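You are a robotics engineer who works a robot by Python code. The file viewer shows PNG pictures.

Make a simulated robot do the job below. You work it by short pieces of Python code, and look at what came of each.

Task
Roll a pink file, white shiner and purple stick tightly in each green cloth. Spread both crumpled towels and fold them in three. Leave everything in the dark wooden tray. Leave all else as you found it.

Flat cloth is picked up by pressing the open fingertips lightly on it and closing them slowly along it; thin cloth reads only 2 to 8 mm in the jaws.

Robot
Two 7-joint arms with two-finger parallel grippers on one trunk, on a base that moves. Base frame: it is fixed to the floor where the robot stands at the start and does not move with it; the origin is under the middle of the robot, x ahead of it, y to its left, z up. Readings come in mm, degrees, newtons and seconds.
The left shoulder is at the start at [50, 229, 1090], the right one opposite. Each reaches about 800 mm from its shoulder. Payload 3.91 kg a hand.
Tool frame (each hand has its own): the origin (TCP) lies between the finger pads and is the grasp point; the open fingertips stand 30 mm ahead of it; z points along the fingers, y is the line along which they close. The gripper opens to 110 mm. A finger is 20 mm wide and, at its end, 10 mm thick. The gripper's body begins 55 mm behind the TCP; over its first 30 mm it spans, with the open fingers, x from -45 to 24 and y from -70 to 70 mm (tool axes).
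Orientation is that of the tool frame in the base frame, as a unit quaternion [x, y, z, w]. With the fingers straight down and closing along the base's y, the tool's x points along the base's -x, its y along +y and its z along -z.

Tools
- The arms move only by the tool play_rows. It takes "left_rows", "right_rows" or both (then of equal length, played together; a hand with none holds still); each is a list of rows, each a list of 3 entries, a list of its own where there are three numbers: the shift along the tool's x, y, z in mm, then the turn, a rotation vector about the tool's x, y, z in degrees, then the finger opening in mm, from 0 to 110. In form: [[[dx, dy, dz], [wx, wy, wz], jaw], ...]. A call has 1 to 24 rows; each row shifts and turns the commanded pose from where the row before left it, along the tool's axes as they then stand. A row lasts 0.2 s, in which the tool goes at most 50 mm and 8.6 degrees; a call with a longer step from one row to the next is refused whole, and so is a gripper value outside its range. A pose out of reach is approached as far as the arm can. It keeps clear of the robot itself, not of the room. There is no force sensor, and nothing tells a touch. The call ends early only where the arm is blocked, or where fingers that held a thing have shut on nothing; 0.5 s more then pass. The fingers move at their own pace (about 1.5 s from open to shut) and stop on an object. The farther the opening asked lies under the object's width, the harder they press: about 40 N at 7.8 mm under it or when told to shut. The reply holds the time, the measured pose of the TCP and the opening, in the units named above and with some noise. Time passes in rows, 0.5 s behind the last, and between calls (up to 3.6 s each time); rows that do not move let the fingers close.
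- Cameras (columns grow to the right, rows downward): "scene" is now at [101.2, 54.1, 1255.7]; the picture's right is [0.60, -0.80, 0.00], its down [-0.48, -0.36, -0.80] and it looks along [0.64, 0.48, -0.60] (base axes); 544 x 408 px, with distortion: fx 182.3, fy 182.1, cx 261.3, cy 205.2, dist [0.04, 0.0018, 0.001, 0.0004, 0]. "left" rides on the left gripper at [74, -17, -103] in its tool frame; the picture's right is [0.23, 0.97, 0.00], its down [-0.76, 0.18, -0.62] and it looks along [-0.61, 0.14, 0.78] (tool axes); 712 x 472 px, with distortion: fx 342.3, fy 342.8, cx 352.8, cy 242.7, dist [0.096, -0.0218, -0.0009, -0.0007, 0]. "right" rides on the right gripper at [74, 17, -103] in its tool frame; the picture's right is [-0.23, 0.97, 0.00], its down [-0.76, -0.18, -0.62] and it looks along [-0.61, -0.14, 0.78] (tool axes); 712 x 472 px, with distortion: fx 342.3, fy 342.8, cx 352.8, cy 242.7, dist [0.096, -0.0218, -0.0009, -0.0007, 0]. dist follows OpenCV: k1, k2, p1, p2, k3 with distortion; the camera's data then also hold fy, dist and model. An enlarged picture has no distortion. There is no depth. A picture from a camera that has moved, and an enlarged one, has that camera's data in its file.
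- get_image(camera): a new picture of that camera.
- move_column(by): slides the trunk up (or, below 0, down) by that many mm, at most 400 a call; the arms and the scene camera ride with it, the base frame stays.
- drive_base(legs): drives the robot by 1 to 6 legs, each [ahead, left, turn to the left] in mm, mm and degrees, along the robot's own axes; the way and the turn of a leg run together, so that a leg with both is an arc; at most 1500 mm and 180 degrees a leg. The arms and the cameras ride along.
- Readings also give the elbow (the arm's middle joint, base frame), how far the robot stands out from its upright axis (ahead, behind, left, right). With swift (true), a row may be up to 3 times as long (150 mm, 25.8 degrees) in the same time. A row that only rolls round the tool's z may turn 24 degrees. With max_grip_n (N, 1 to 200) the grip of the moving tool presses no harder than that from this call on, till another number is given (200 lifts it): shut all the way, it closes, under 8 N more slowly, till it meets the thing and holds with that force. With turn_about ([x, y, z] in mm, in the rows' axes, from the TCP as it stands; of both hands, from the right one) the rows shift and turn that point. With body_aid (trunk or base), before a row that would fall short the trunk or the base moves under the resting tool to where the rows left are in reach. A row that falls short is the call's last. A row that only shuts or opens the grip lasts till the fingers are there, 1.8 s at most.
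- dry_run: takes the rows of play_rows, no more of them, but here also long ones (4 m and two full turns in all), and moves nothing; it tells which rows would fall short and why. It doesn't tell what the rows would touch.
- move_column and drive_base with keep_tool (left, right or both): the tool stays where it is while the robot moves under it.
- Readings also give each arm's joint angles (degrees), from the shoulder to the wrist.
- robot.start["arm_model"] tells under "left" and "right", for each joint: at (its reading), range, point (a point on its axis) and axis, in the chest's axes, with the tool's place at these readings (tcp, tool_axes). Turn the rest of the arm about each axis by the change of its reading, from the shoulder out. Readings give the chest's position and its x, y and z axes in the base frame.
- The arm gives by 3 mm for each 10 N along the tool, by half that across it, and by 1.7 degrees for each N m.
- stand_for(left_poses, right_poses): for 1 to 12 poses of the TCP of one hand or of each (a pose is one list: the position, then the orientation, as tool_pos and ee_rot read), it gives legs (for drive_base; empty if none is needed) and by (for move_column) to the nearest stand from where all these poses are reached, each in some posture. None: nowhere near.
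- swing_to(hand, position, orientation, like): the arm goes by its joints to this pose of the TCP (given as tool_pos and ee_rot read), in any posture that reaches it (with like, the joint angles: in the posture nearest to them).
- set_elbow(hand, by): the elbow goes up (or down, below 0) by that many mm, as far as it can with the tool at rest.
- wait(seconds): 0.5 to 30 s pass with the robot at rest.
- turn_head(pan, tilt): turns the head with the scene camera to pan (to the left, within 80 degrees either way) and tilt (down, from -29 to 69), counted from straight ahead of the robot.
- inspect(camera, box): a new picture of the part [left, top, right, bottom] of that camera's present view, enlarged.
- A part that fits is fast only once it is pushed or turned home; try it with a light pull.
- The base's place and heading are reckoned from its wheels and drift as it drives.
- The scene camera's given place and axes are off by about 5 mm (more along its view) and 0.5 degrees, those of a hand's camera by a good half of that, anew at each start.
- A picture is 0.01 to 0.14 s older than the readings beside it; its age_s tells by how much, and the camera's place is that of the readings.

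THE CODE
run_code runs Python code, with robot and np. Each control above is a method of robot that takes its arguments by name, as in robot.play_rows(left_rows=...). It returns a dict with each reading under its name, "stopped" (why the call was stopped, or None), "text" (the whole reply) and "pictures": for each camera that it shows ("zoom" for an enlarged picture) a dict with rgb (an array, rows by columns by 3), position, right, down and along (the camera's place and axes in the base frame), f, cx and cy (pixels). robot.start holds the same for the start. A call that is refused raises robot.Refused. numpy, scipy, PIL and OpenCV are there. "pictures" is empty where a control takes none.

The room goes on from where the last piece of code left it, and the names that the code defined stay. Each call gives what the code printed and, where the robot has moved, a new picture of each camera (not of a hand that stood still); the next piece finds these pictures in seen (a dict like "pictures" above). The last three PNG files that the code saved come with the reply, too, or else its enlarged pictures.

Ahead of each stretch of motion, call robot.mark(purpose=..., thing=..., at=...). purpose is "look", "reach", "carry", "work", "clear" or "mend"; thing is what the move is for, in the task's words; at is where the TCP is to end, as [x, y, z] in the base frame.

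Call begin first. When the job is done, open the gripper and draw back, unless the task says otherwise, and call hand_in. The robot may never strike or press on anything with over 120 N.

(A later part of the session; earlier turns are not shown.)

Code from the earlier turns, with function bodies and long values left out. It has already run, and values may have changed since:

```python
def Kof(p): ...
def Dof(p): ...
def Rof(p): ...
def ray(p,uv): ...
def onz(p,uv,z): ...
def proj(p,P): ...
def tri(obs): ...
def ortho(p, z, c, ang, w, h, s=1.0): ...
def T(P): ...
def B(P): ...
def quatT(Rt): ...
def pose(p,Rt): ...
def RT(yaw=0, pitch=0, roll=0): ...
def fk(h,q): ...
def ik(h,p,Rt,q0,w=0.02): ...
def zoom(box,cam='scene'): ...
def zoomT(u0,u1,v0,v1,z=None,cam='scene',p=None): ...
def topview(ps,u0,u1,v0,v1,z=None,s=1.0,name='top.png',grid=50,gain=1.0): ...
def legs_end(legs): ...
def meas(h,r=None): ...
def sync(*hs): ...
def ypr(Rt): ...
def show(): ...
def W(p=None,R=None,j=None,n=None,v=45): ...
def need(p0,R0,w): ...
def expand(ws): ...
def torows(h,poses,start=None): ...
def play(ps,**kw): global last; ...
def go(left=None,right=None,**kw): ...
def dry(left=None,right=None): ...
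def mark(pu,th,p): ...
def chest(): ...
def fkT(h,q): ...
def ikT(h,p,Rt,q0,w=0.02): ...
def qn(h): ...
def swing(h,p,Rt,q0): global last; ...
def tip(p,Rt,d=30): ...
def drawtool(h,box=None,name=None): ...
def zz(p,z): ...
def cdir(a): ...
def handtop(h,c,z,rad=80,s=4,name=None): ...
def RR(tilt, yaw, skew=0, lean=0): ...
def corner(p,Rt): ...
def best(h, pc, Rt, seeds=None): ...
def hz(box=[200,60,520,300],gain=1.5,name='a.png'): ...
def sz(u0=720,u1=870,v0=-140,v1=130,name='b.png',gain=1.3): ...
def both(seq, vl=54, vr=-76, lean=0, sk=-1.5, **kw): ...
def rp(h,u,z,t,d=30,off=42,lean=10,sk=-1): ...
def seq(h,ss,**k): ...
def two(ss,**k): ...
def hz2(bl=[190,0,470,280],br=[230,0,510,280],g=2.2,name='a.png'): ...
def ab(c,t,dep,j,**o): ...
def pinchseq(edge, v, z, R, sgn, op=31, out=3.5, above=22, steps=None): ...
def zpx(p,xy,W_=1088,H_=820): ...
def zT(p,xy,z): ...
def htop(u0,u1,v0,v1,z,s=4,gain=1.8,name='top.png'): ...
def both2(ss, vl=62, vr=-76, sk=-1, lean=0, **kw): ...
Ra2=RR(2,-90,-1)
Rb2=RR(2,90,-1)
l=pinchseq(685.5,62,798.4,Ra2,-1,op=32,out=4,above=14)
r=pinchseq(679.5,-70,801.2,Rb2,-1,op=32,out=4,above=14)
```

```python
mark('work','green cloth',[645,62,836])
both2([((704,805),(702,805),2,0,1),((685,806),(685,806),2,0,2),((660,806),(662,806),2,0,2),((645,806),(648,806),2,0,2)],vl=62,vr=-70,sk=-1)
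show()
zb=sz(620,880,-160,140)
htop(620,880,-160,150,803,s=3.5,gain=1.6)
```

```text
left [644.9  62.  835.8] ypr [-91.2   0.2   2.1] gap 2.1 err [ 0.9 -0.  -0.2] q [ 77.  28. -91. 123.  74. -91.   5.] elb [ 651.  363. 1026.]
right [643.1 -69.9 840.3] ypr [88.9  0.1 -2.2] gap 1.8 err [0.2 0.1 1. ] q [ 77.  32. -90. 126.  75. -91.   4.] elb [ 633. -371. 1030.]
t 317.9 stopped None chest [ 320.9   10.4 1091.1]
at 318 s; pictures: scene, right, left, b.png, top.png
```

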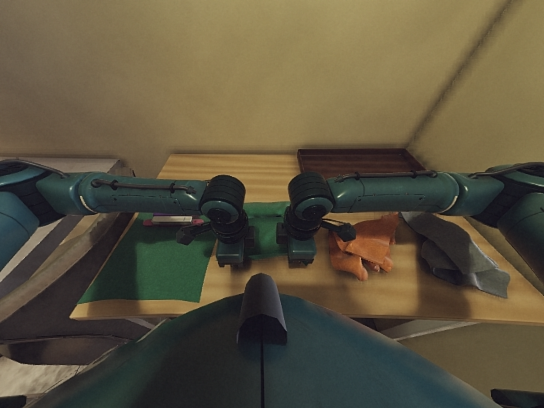

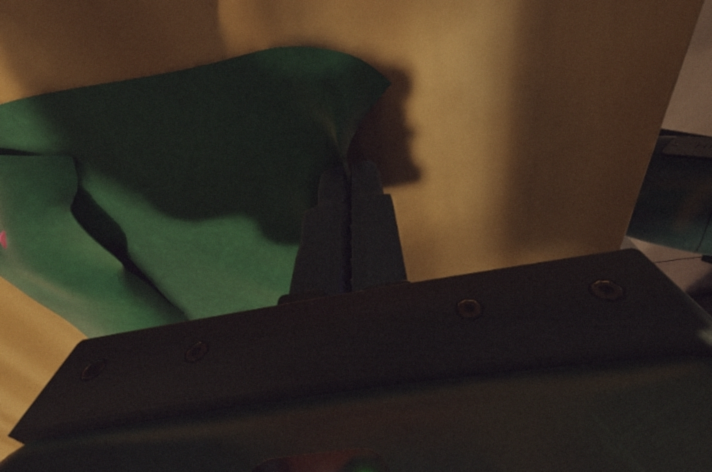

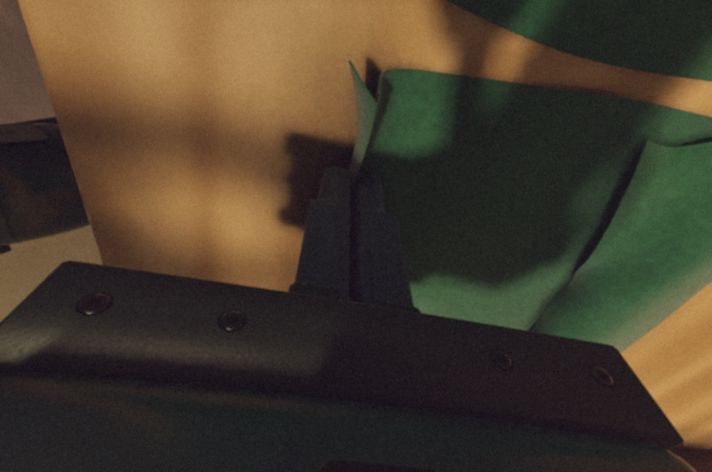

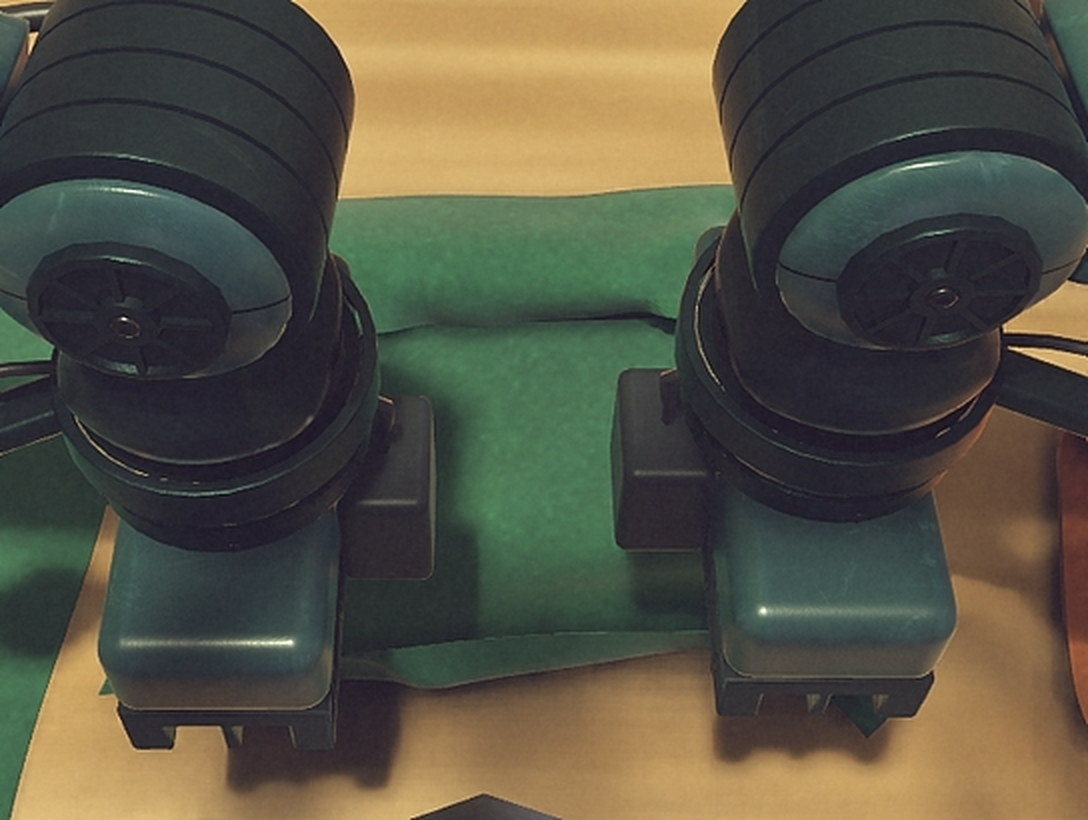

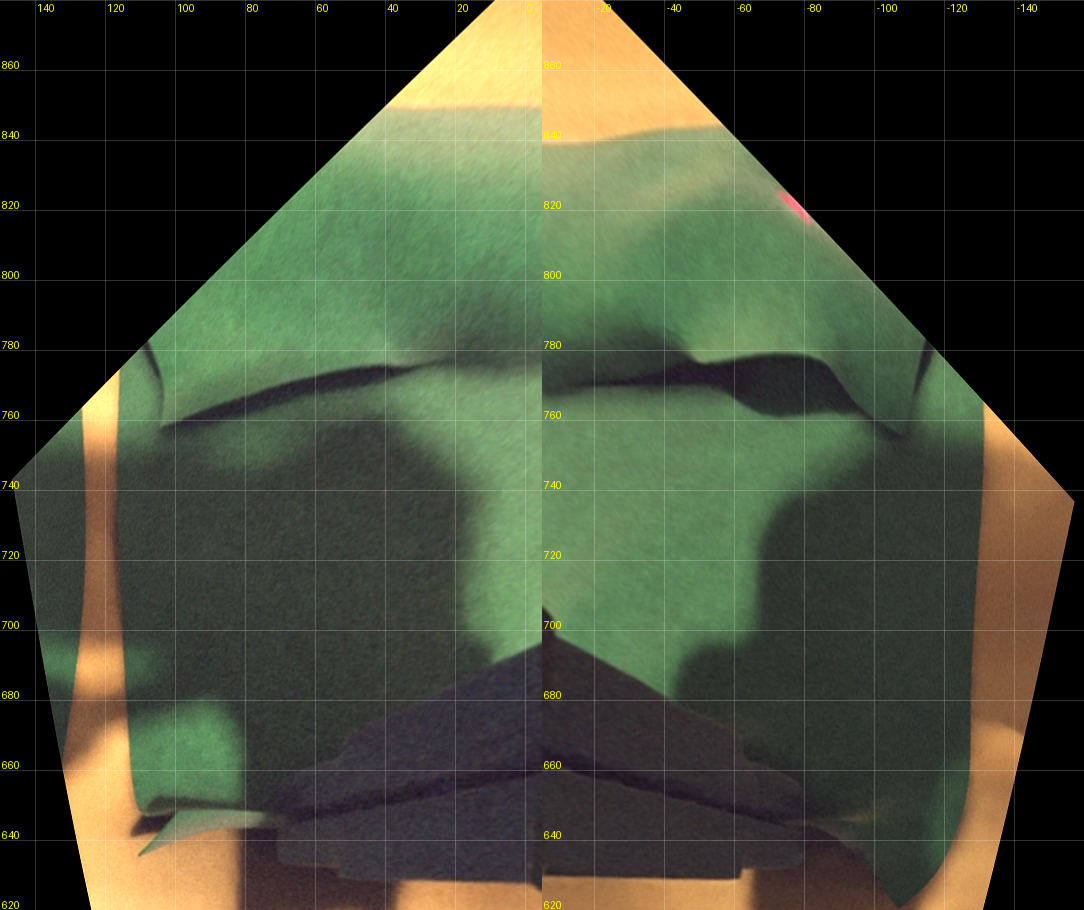

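```python
mark('work','green cloth',[865,62,880])
both2([((651,825),(654,825),2,0,1),((668,860),(671,860),0,0,1),((698,893),(702,893),0,0,1),((738,914),(742,914),0,0,1),((780,919),(785,920),0,0,1),((815,912),(820,913),0,0,1),((845,895),(850,896),0,0,1),((866,868),(871,869),0,0,1)],vl=62,vr=-70,sk=0)
show()
zb=sz(700,920,-160,140)
htop(720,920,-160,150,806,s=3.5,gain=1.6)
```

```text
left [867.4  62.5 898.9] ypr [-90.2  -0.2  -0.2] gap 2.1 err [1.4 0.5 0.9] q [ 86.  15. -83.  69.  84. -94. -36.] elb [ 679.  294. 1070.]
right [867.7 -69.6 903.2] ypr [90.1 -0.   0. ] gap 1.8 err [0.7 0.4 0.9] q [ 87.  17. -85.  70.  86. -93. -38.] elb [ 670. -296. 1077.]
t 320.4 stopped None chest [ 320.8   10.4 1088.8]
at 320 s; pictures: scene, right, left, b.png, top.png
```

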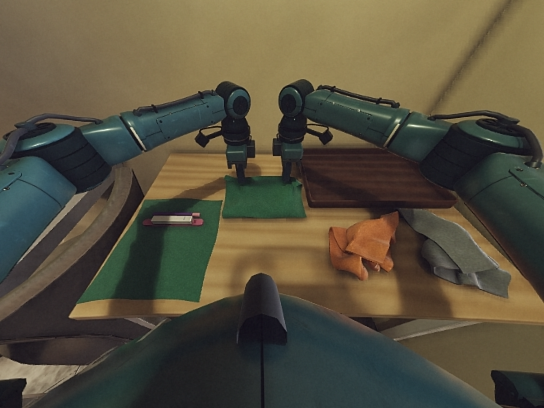

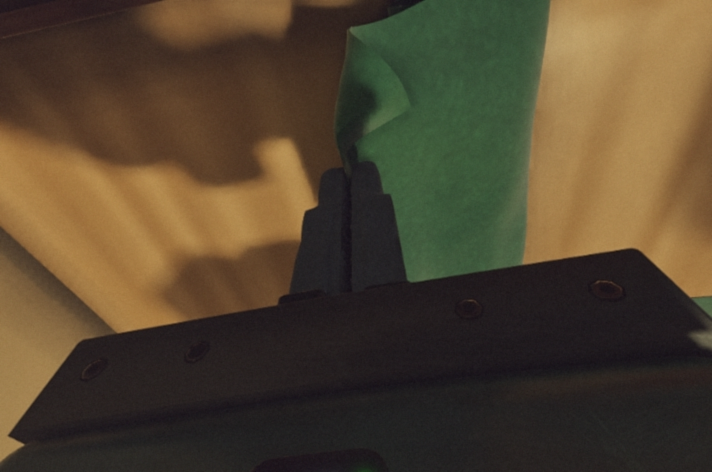

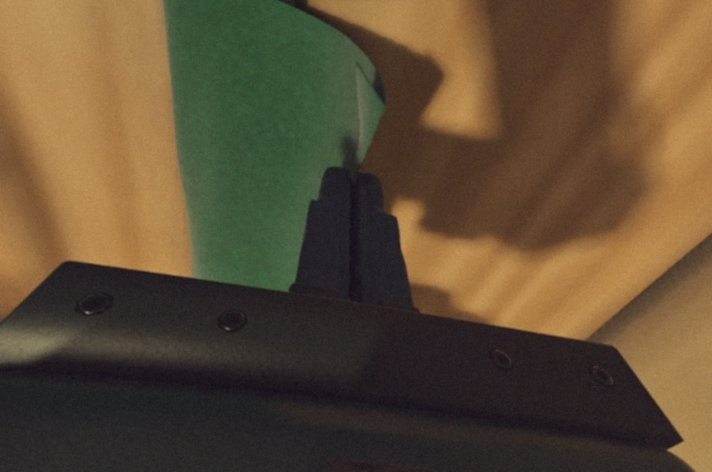

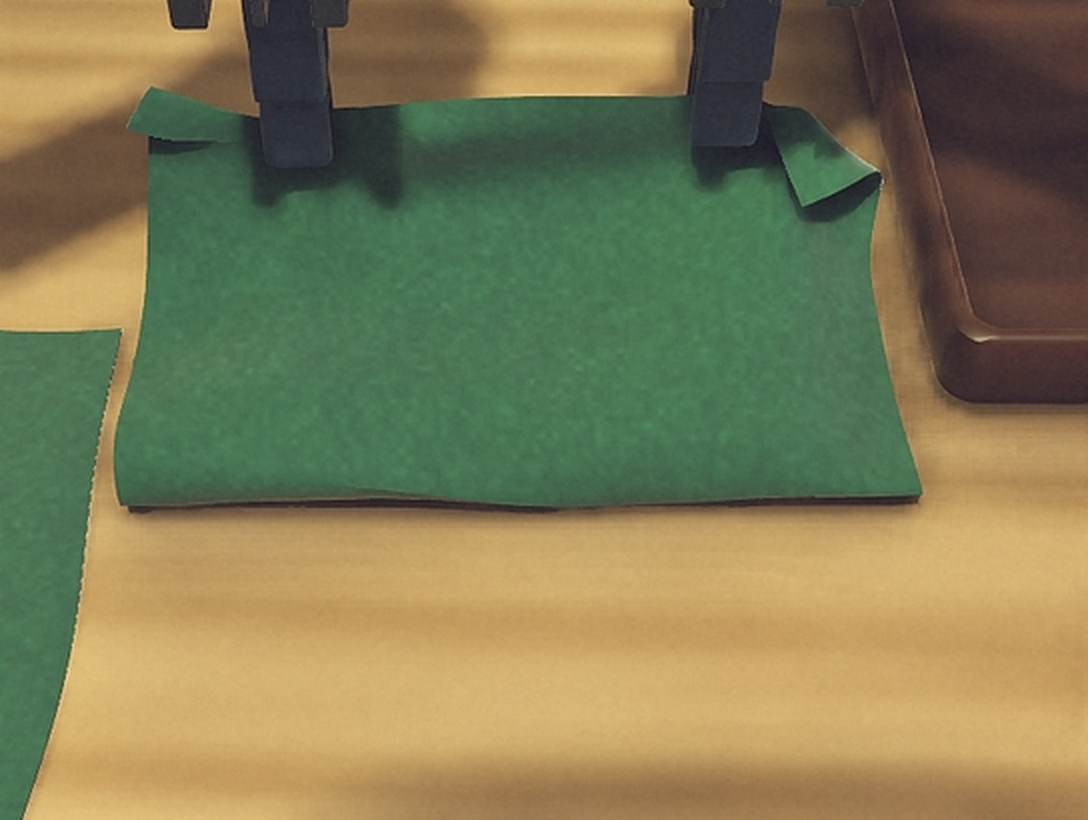

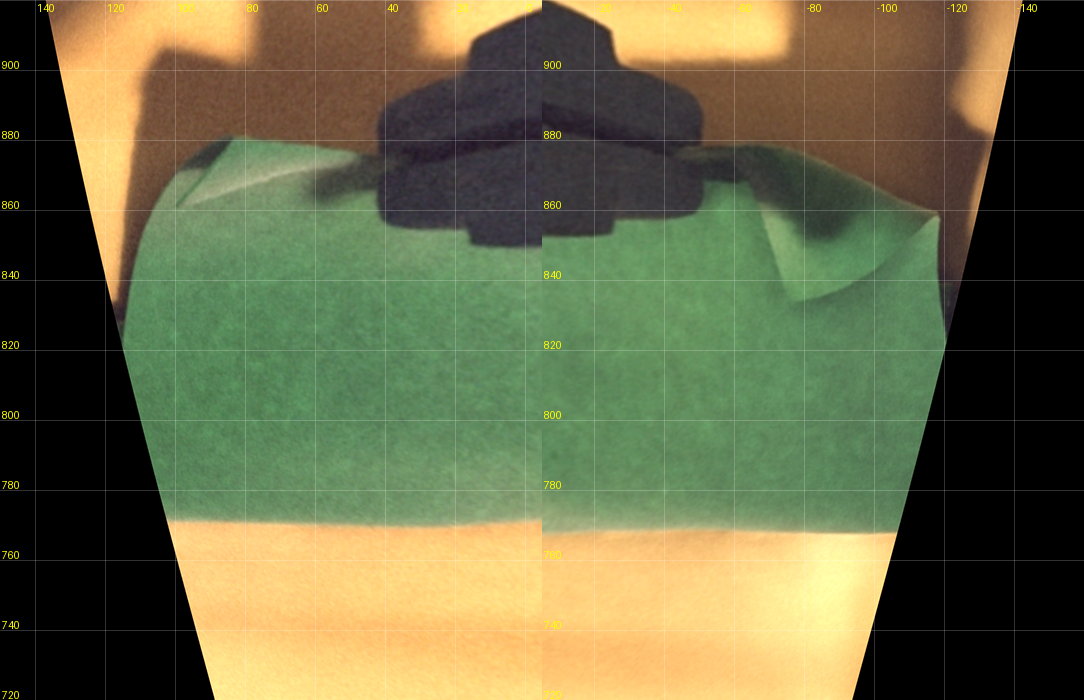

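```python
mark('work','green cloth',[880,62,838])
both2([((877,847),(883,847),0,0,1),((881,826),(887,826),0,0,1),((879,808),(885,808),0,0,1)],vl=62,vr=-70,sk=0)
show()
zb=sz(700,920,-160,140)
htop(720,920,-160,150,806,s=3.5,gain=1.6)
```

```text
left [880.7  61.8 837.5] ypr [-89.8   0.2  -0.2] gap 2.1 err [ 1.7 -0.2 -0.5] q [ 81.  13. -87.  63.  82. -87. -39.] elb [ 678.  283. 1045.]
right [881.8 -69.2 841.9] ypr [90.1  0.1 -0.1] gap 1.8 err [0.8 0.8 0.6] q [ 82.  15. -87.  64.  82. -88. -41.] elb [ 669. -282. 1047.]
t 321.6 stopped None chest [ 320.9   10.4 1090.1]
at 322 s; pictures: scene, right, left, b.png, top.png
```

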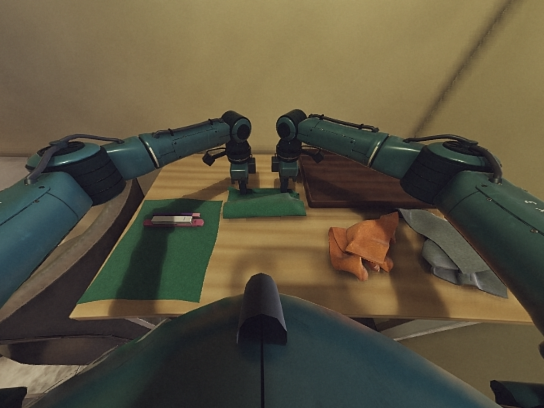

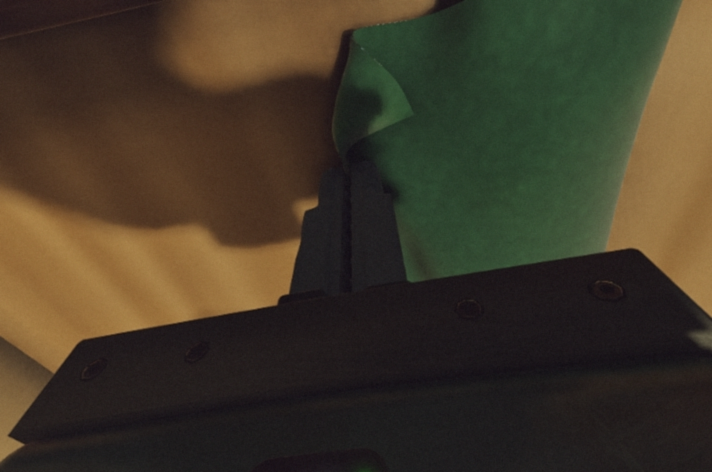

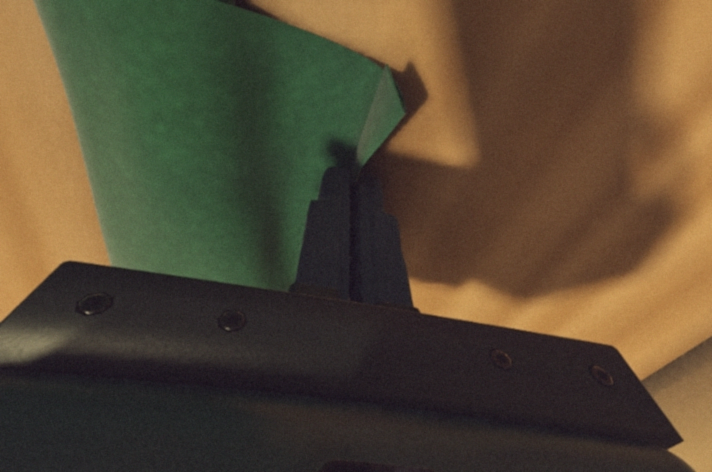

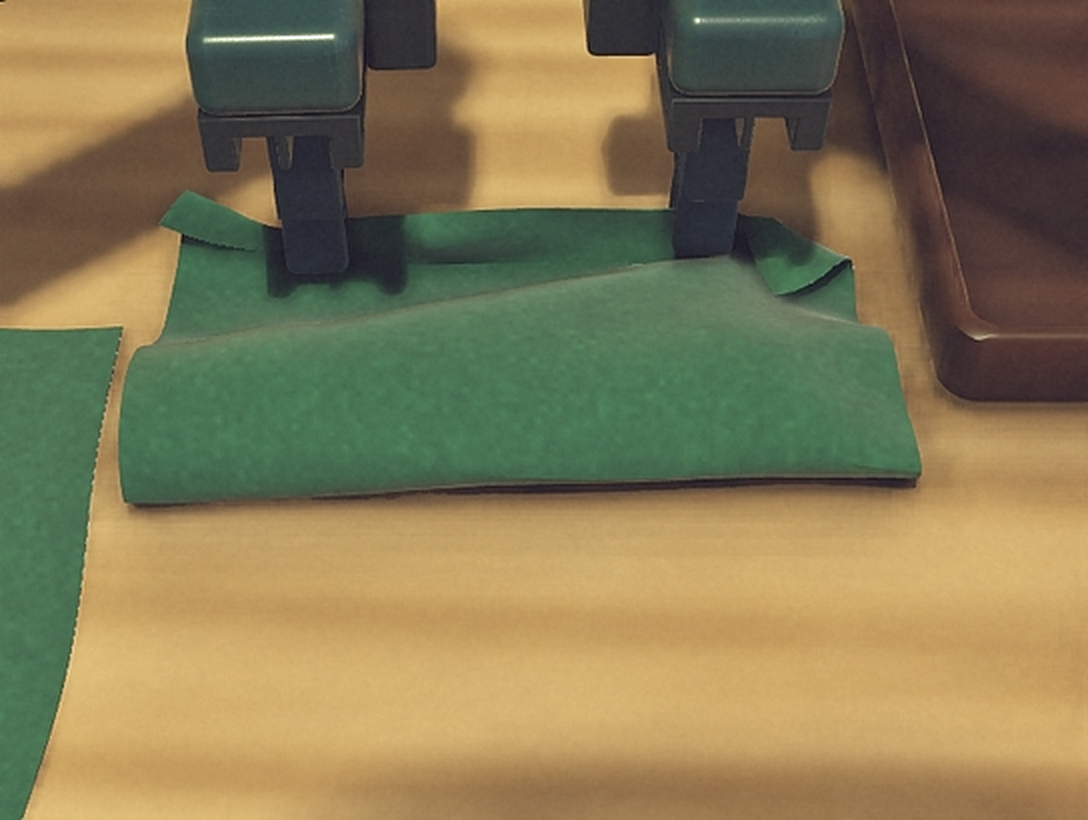

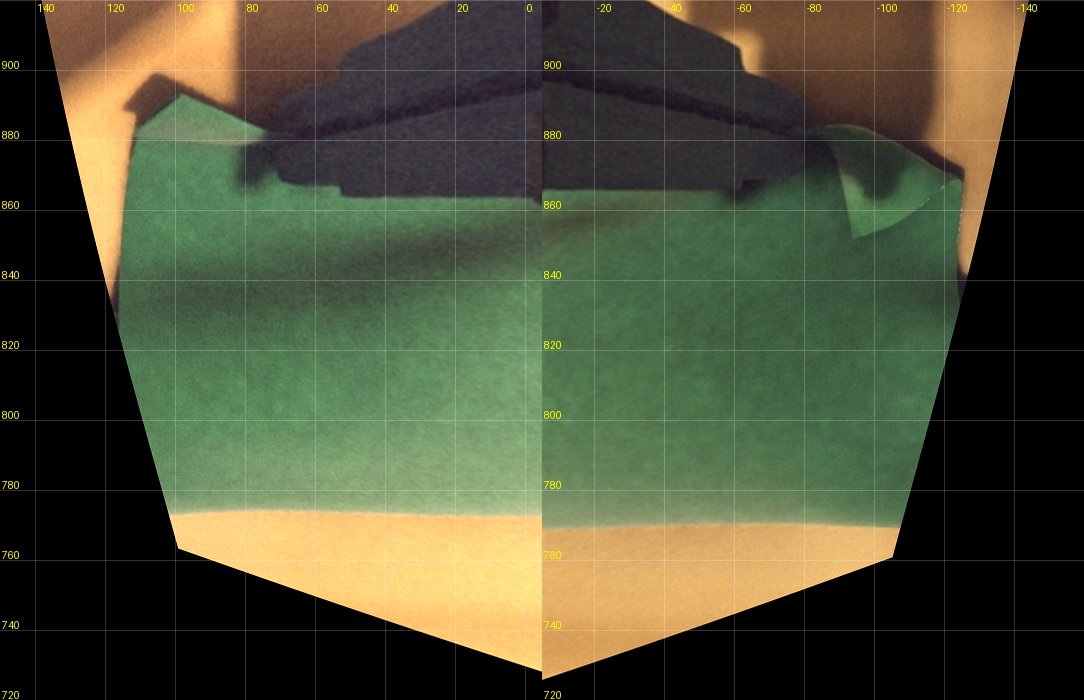

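```python
mark('clear','green cloth',[880,55,875])
both2([((880,808),(885,808),0,14,2),((895,806),(900,806),0,14,1),((910,808),(915,808),0,14,1),((912,835),(917,835),0,30,1)],vl=62,vr=-70,sk=0)
both2([((860,858),(863,858),0,60,2)],vl=50,vr=-58,sk=0)
show()
zb=sz(700,920,-160,140)
htop(740,940,-160,150,808,s=4,gain=1.6)
```

```text
left [861.5  50.2 887.9] ypr [-89.7   0.3   0.2] gap 60.1 err [ 1.5  0.2 -0.1] q [ 85.  14. -83.  70.  83. -93. -33.] elb [ 679.  290. 1063.]
right [859.7 -58.1 891.3] ypr [90.   0.1 -0.1] gap 59.8 err [ 0.7 -0.1  0. ] q [ 86.  16. -85.  72.  85. -92. -35.] elb [ 669. -292. 1070.]
t 324.8 stopped None chest [ 321.1   10.3 1089.7]
at 325 s; pictures: scene, right, left, b.png, top.png
```

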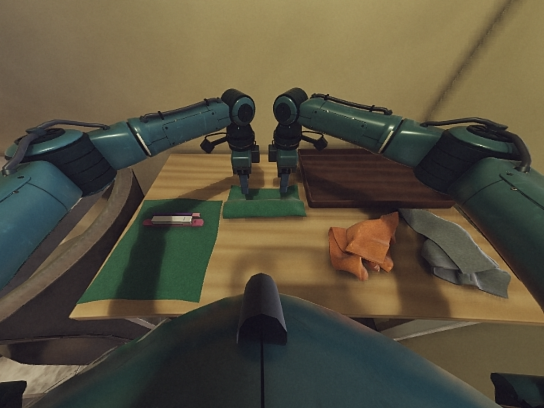

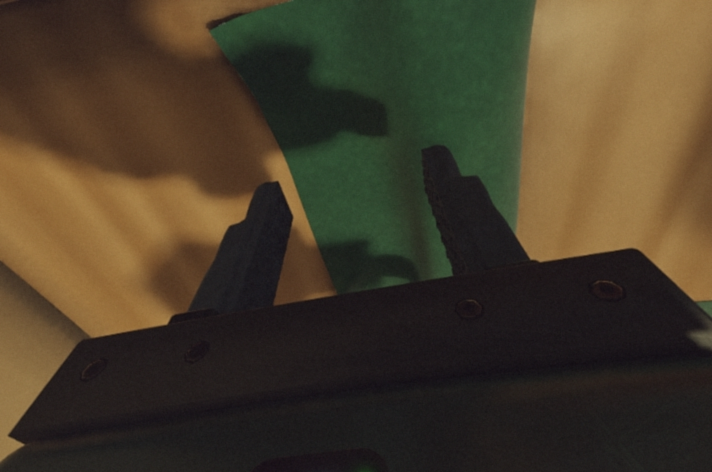

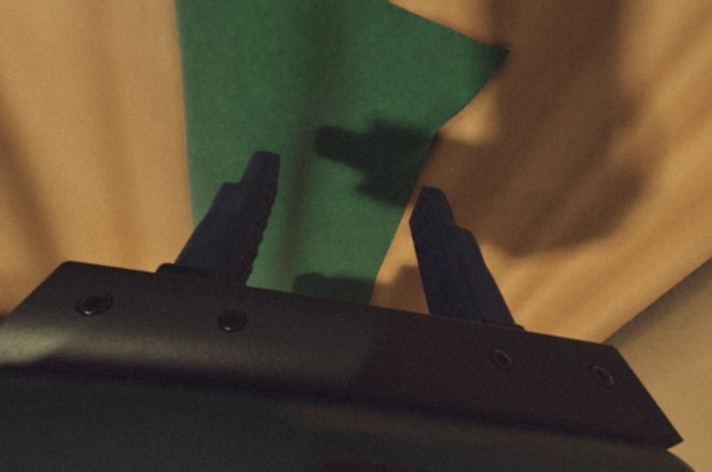

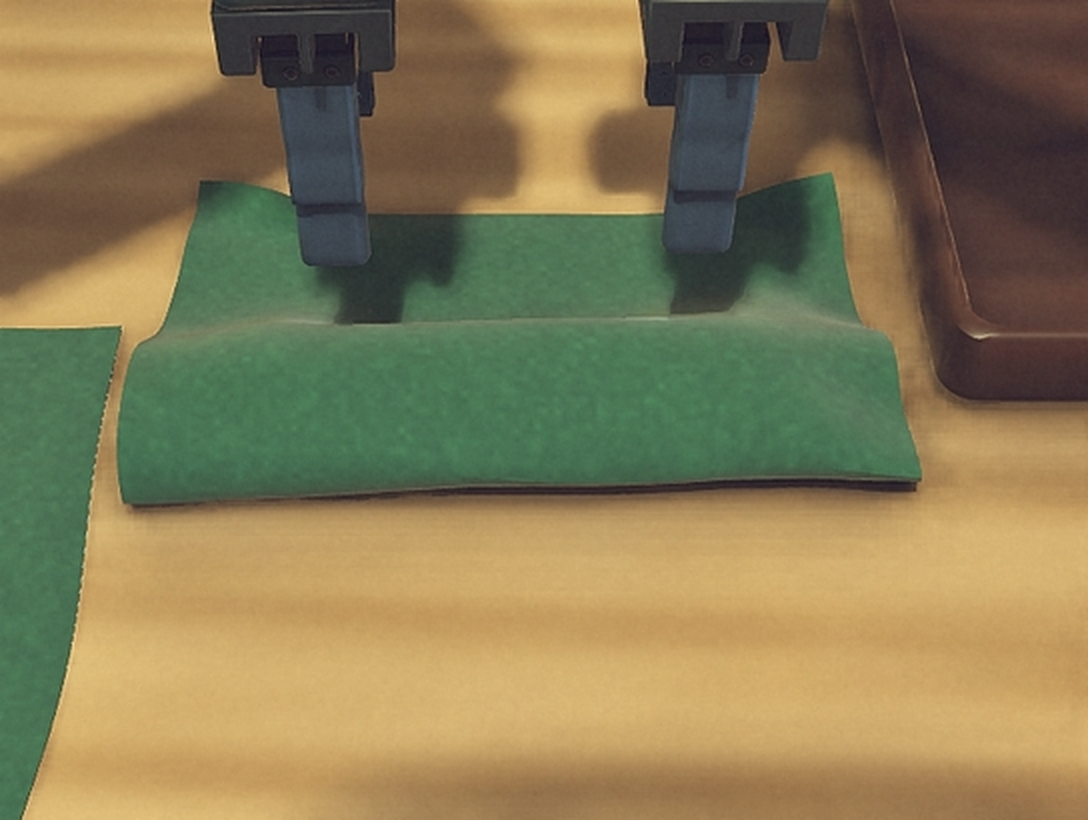

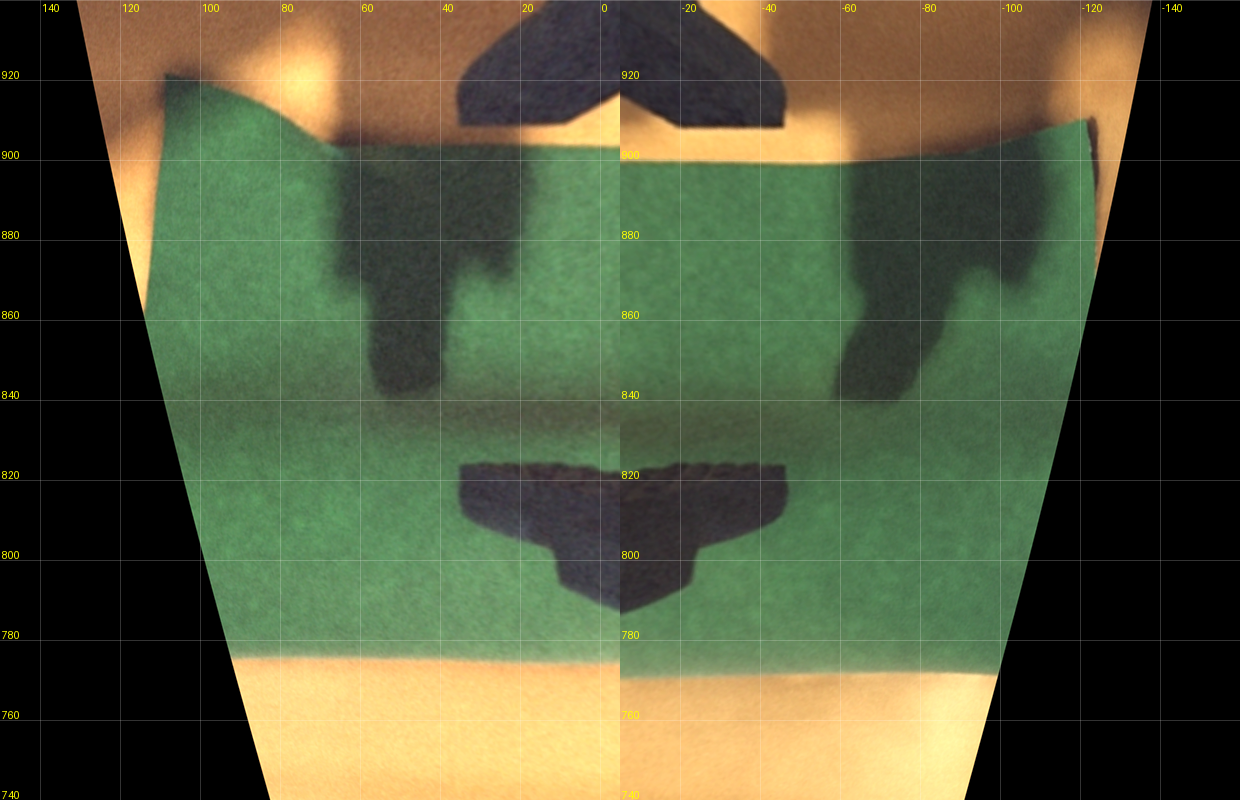

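```python
for xy in [(350,322),(540,318),(700,314),(350,492),(700,483)]: print(xy,[zT(zb,xy,z) for z in (805,820,830)])
mark('reach','green roll',[803,42,832])
both2([((815,842),(816,842),0,78,1),((803,830),(804,830),0,78,1),((803,802),(804,802),0,78,2)],vl=44,vr=-54,sk=0,lean=3)
show()
zb=sz(700,920,-160,140,name='c.png')
both2([((803,802),(804,802),0,62,2),((802,802),(803,802),0,50,2),((801,802),(802,802),0,20,6)],vl=44,vr=-54,sk=0,lean=3,max_grip_n=5)
show()
zb=sz(700,920,-160,140)
hz2([180,0,540,360],[180,0,540,360],1.8)
```

```text
(350, 322) [array([846.8,  51.8, 805. ]), array([832.4,  50.4, 820. ]), array([822.8,  49.4, 830. ])]
(540, 318) [array([847.9, -13.4, 805. ]), array([833.5, -12.6, 820. ]), array([823.9, -12.1, 830. ])]
(700, 314) [array([849.1, -68.6, 805. ]), array([834.7, -65.9, 820. ]), array([825. , -64.1, 830. ])]
(350, 492) [array([772.7,  48.8, 805. ]), array([760.9,  47.4, 820. ]), array([753. ,  46.5, 830. ])]
(700, 483) [array([775. , -61.7, 805. ]), array([763.1, -59.3, 820. ]), array([755.2, -57.6, 830. ])]
left [804.1  45.4 831.9] ypr [-89.9   3.    0.3] gap 78.0 err [ 1.1 -0.2 -0.1] q [ 78.  20. -86.  86.  80. -86. -23.] elb [ 667.  323. 1030.]
right [800.5 -55.5 835.3] ypr [90.   3.2 -0.2] gap 77.7 err [0.5 0.1 0. ] q [ 79.  24. -86.  89.  81. -86. -26.] elb [ 654. -328. 1033.]
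t 326.2 stopped None chest [ 320.9   10.3 1090. ]
left [802.9  46.1 832. ] ypr [-90.    2.9   0.1] gap 30.4 err [1.9 0.5 0. ] q [ 78.  20. -86.  87.  80. -86. -23.] elb [ 666.  323. 1030.]
right [798.6 -55.3 835.8] ypr [90.   3.2  0.1] gap 30.7 err [0.6 0.3 0.5] q [ 78.  24. -86.  89.  81. -86. -25.] elb [ 654. -328. 1033.]
t 331.1 stopped None chest [ 321.    10.4 1089.9]
at 332 s; pictures: scene, right, left, c.png, b.png, a.png
```

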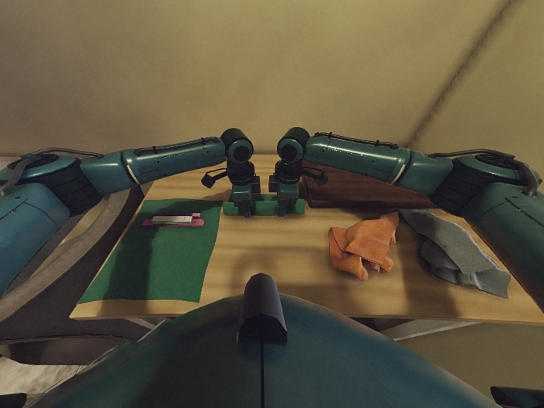

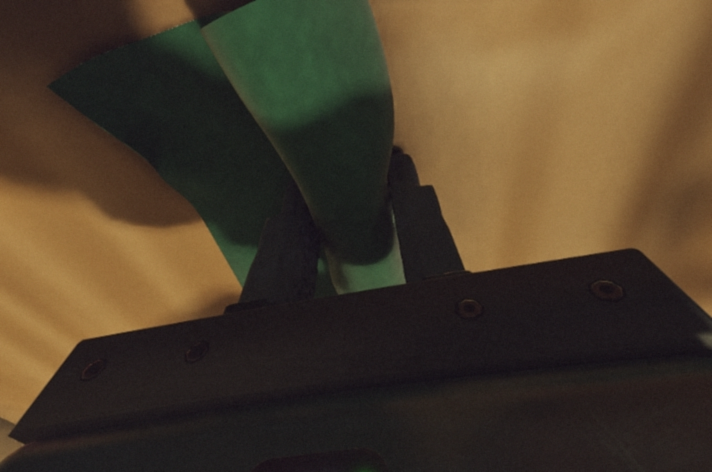

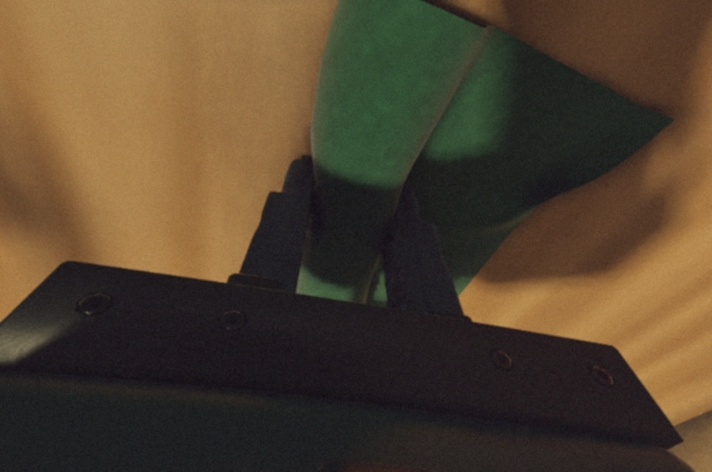

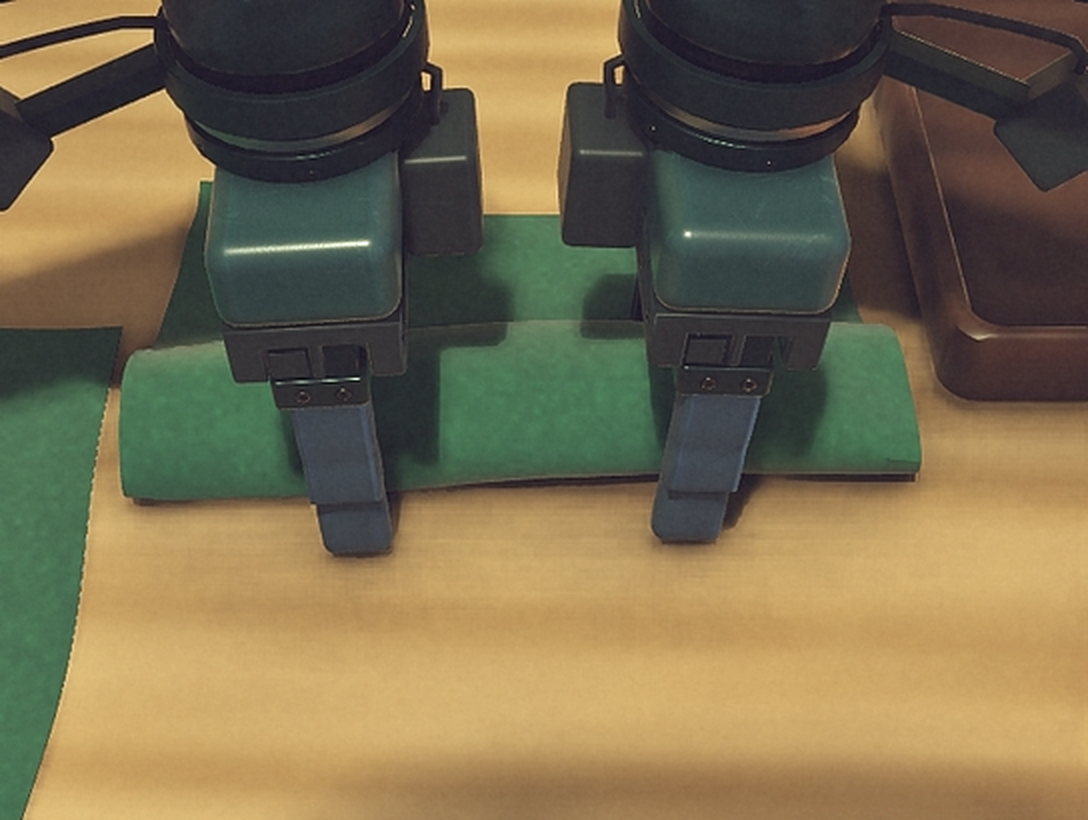

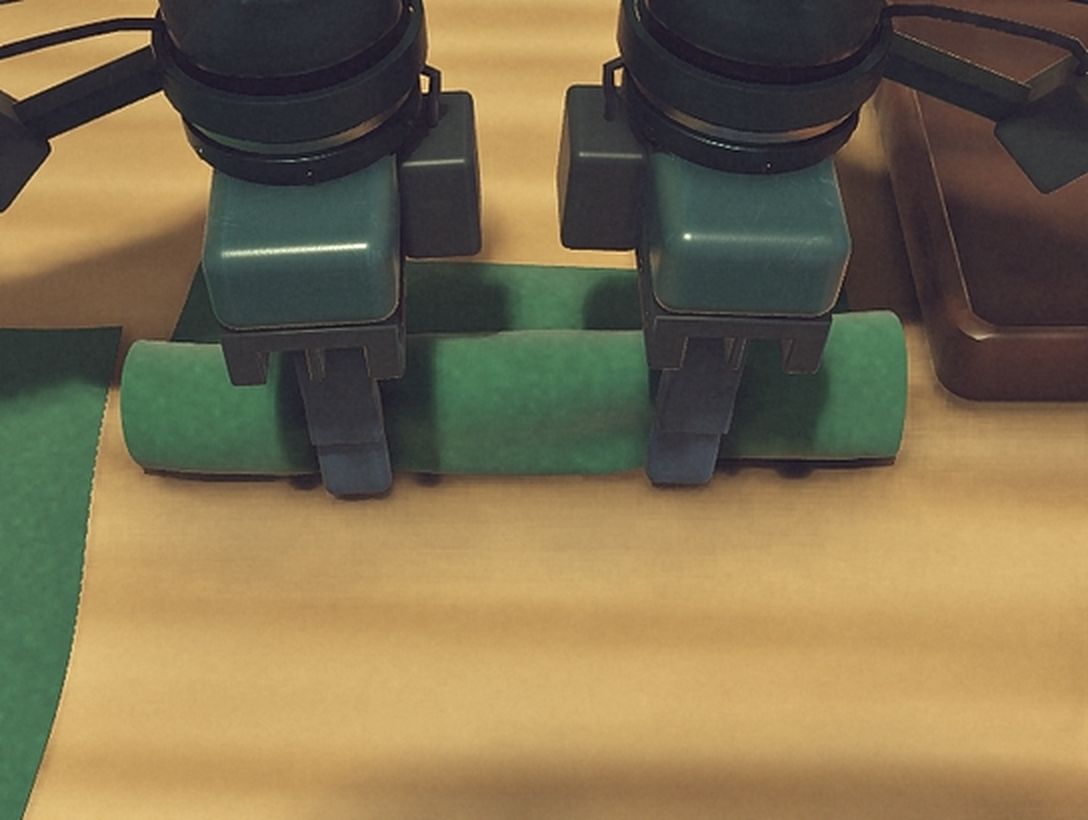

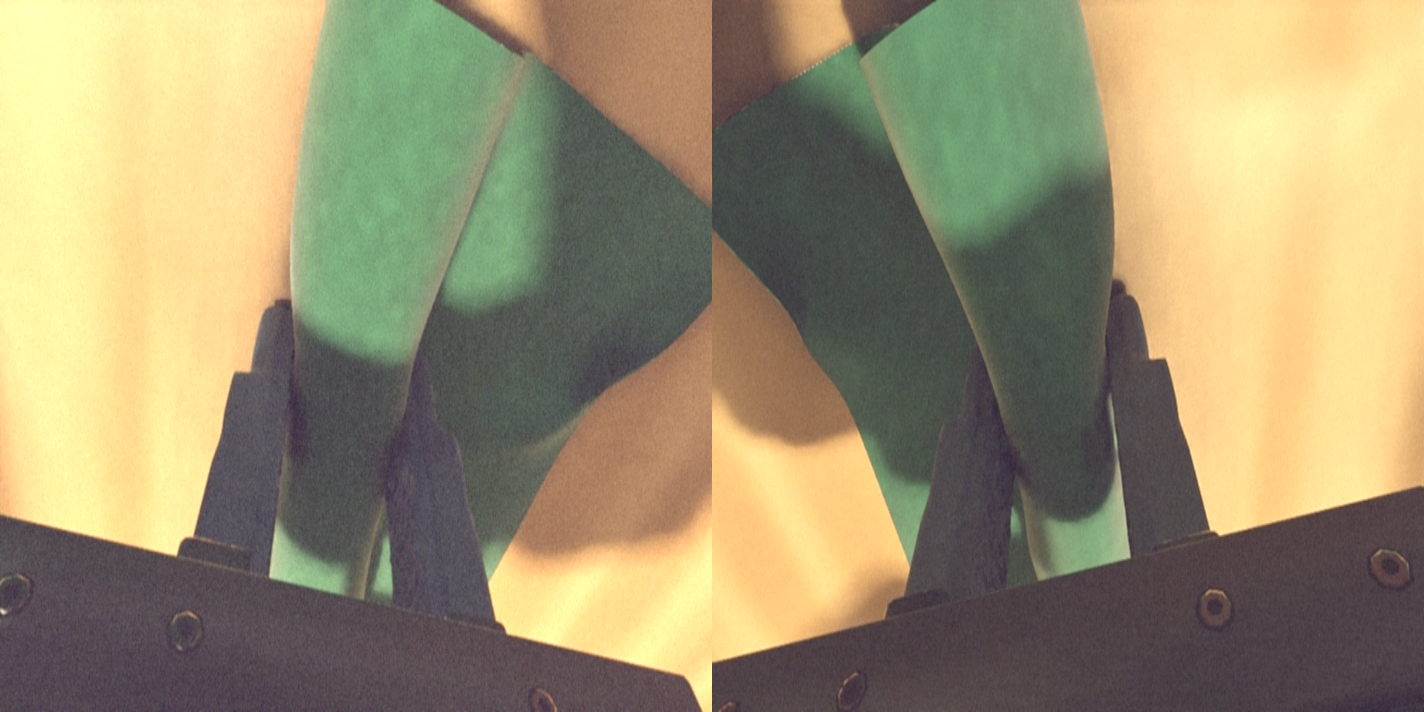

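```python
mark('work','green roll',[870,44,833])
S=[(797,830),(790,858),(788,868)]
both2([((u,z),(u+1,z),0,20,2 if i<2 else 1) for i,(u,z) in enumerate(S)],vl=44,vr=-54,sk=0,lean=3)
show();zb=sz(700,920,-160,140,name='c.png')
S=[(803,862),(825,848),(845,830),(860,813),(870,803.5)]
both2([((u,z),(u+1,z),0,20,1 if i<4 else 2) for i,(u,z) in enumerate(S)],vl=44,vr=-54,sk=0,lean=3)
show()
zb=sz(740,960,-160,140)
hz2([180,0,540,360],[180,0,540,360],1.8)
```

```text
left [789.3  45.8 897.3] ypr [-89.8   3.1   0. ] gap 30.4 err [ 1.3  0.3 -0.7] q [ 83.  21. -82.  92.  85. -93. -20.] elb [ 669.  330. 1058.]
right [785.2 -55.9 901.8] ypr [90.1  3.   0.1] gap 30.4 err [ 0.2 -0.3  0.5] q [ 85.  25. -83.  94.  87. -92. -22.] elb [ 655. -335. 1066.]
t 333.2 stopped None chest [ 321.1   10.3 1089.9]
left [871.2  45.6 833.5] ypr [-90.1   2.8   0. ] gap 30.2 err [1.2 0.1 0. ] q [ 80.  13. -85.  66.  81. -86. -37.] elb [ 676.  284. 1036.]
right [867.1 -54.8 837.4] ypr [90.1  3.2  0.1] gap 30.4 err [0.1 0.7 0.6] q [ 80.  16. -85.  69.  82. -86. -38.] elb [ 667. -289. 1039.]
t 335.5 stopped None chest [ 321.    10.4 1089.6]
at 335 s; pictures: scene, right, left, c.png, b.png, a.png
```

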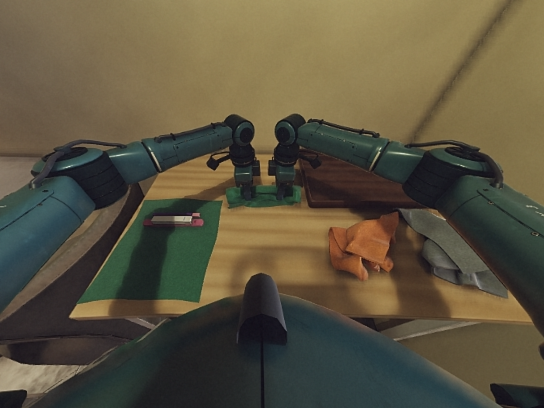

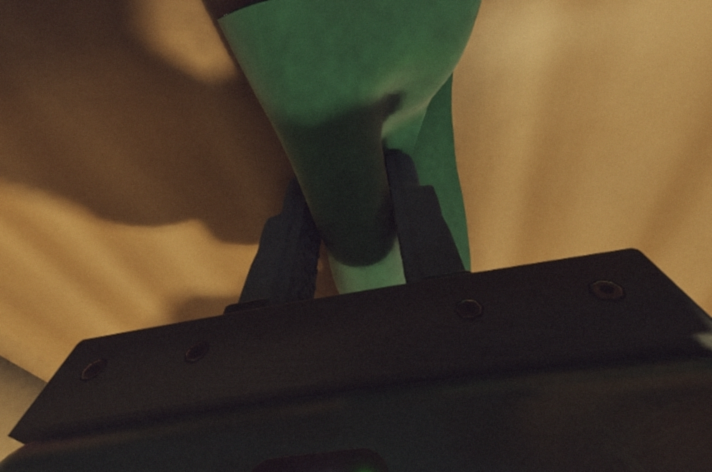

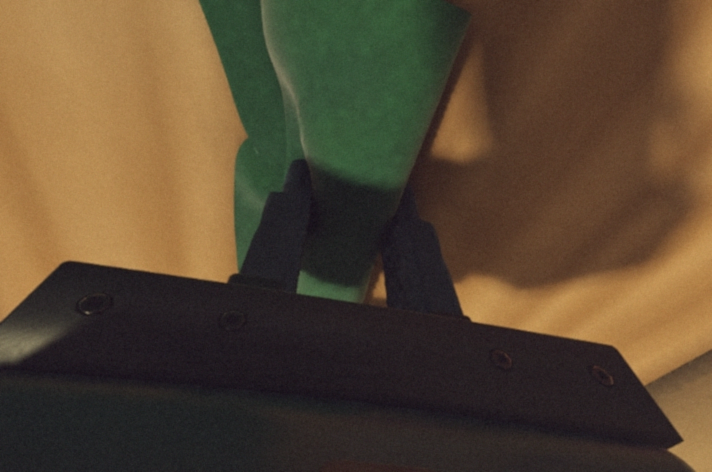

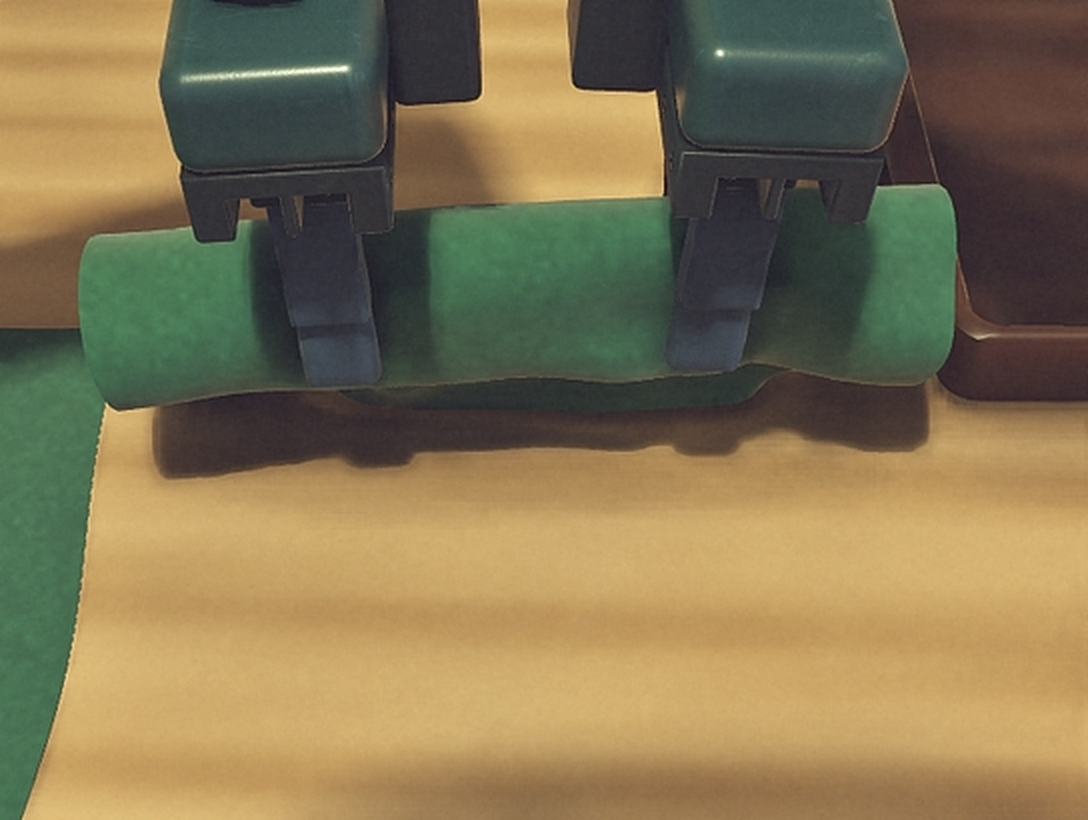

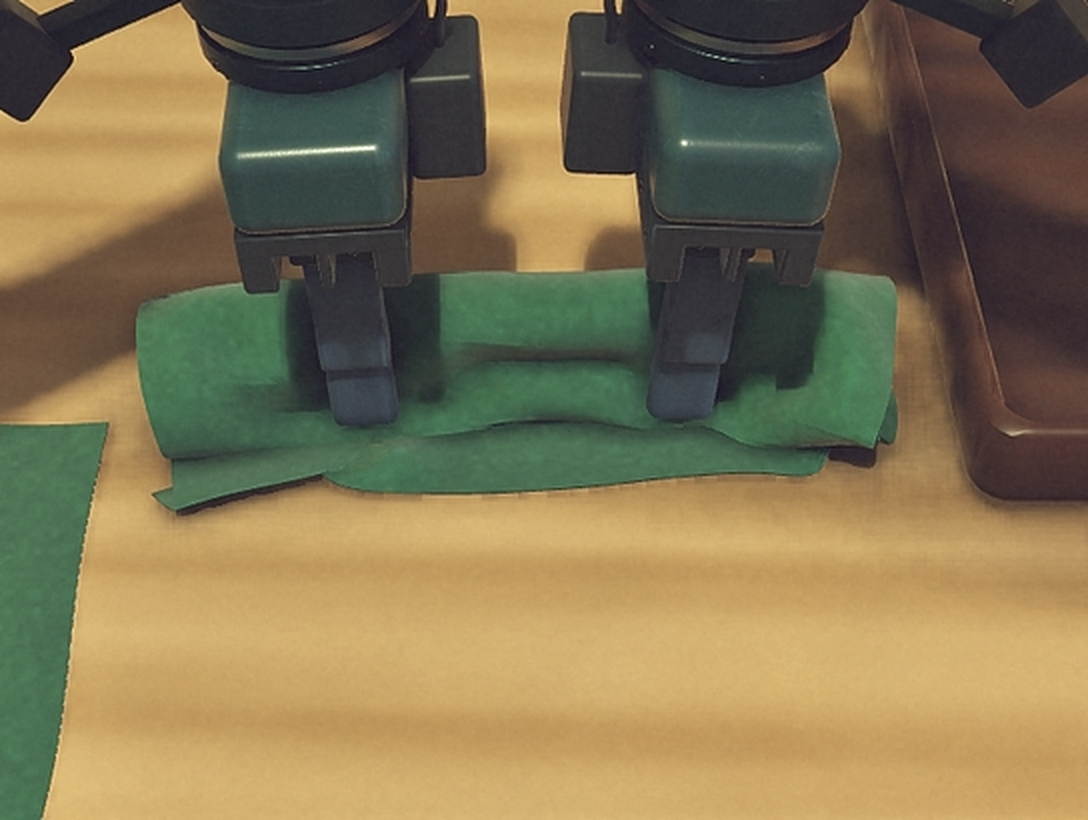

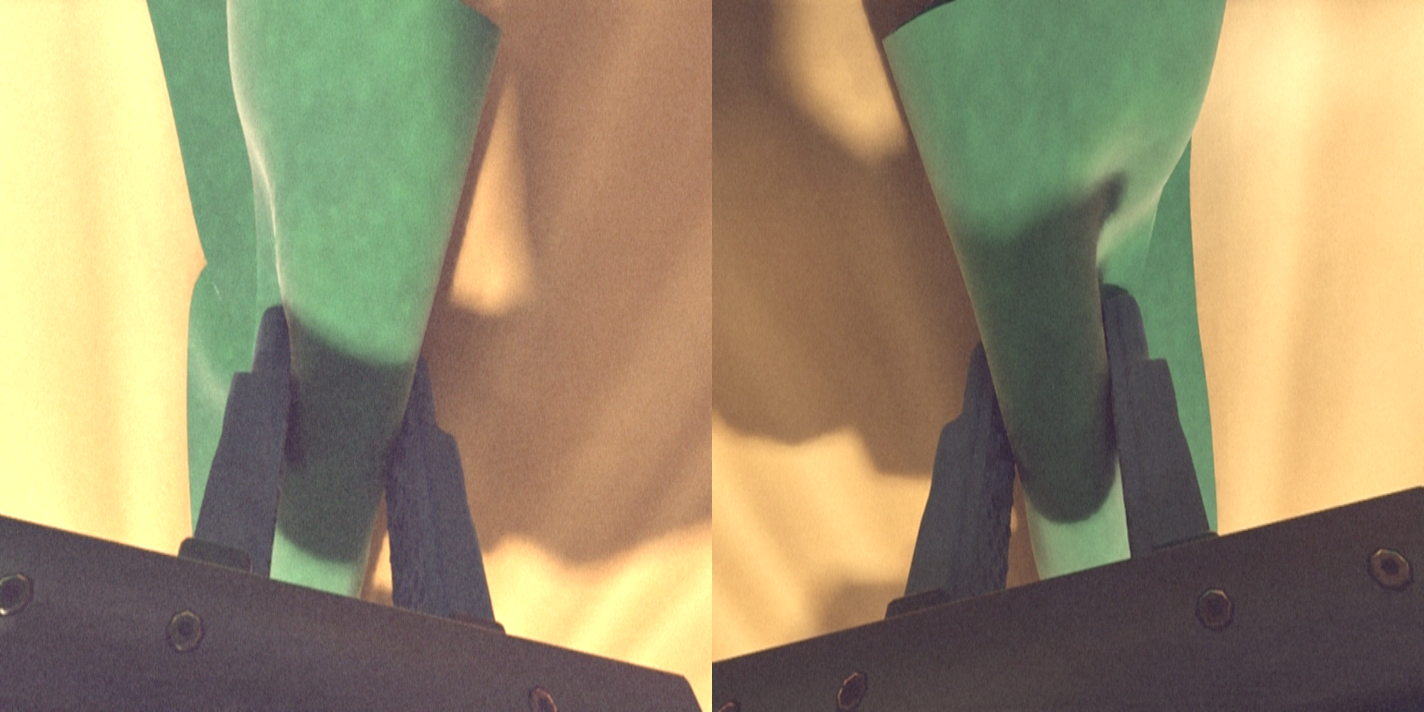

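```python
mark('work','green roll',[885,44,880])
both2([((871,803.5),(872,803.5),0,48,3),((872,848),(873,848),0,48,2),((888,850),(889,850),0,14,2)],vl=44,vr=-54,sk=0,lean=3)
show()
zb=sz(740,960,-160,140)
htop(780,960,-160,150,812,s=4,gain=1.6)
```

```text
left [888.5  45.7 880.1] ypr [-90.1   3.2  -0.2] gap 35.1 err [0.5 0.1 0.1] q [ 84.  11. -82.  60.  84. -90. -40.] elb [ 681.  273. 1059.]
right [885.5 -55.3 883.8] ypr [90.   3.1  0.1] gap 35.6 err [0.5 0.3 0.5] q [ 85.  14. -84.  63.  85. -90. -41.] elb [ 673. -277. 1065.]
t 337.6 stopped None chest [ 321.    10.2 1089.7]
at 338 s; pictures: scene, right, left, b.png, top.png
```

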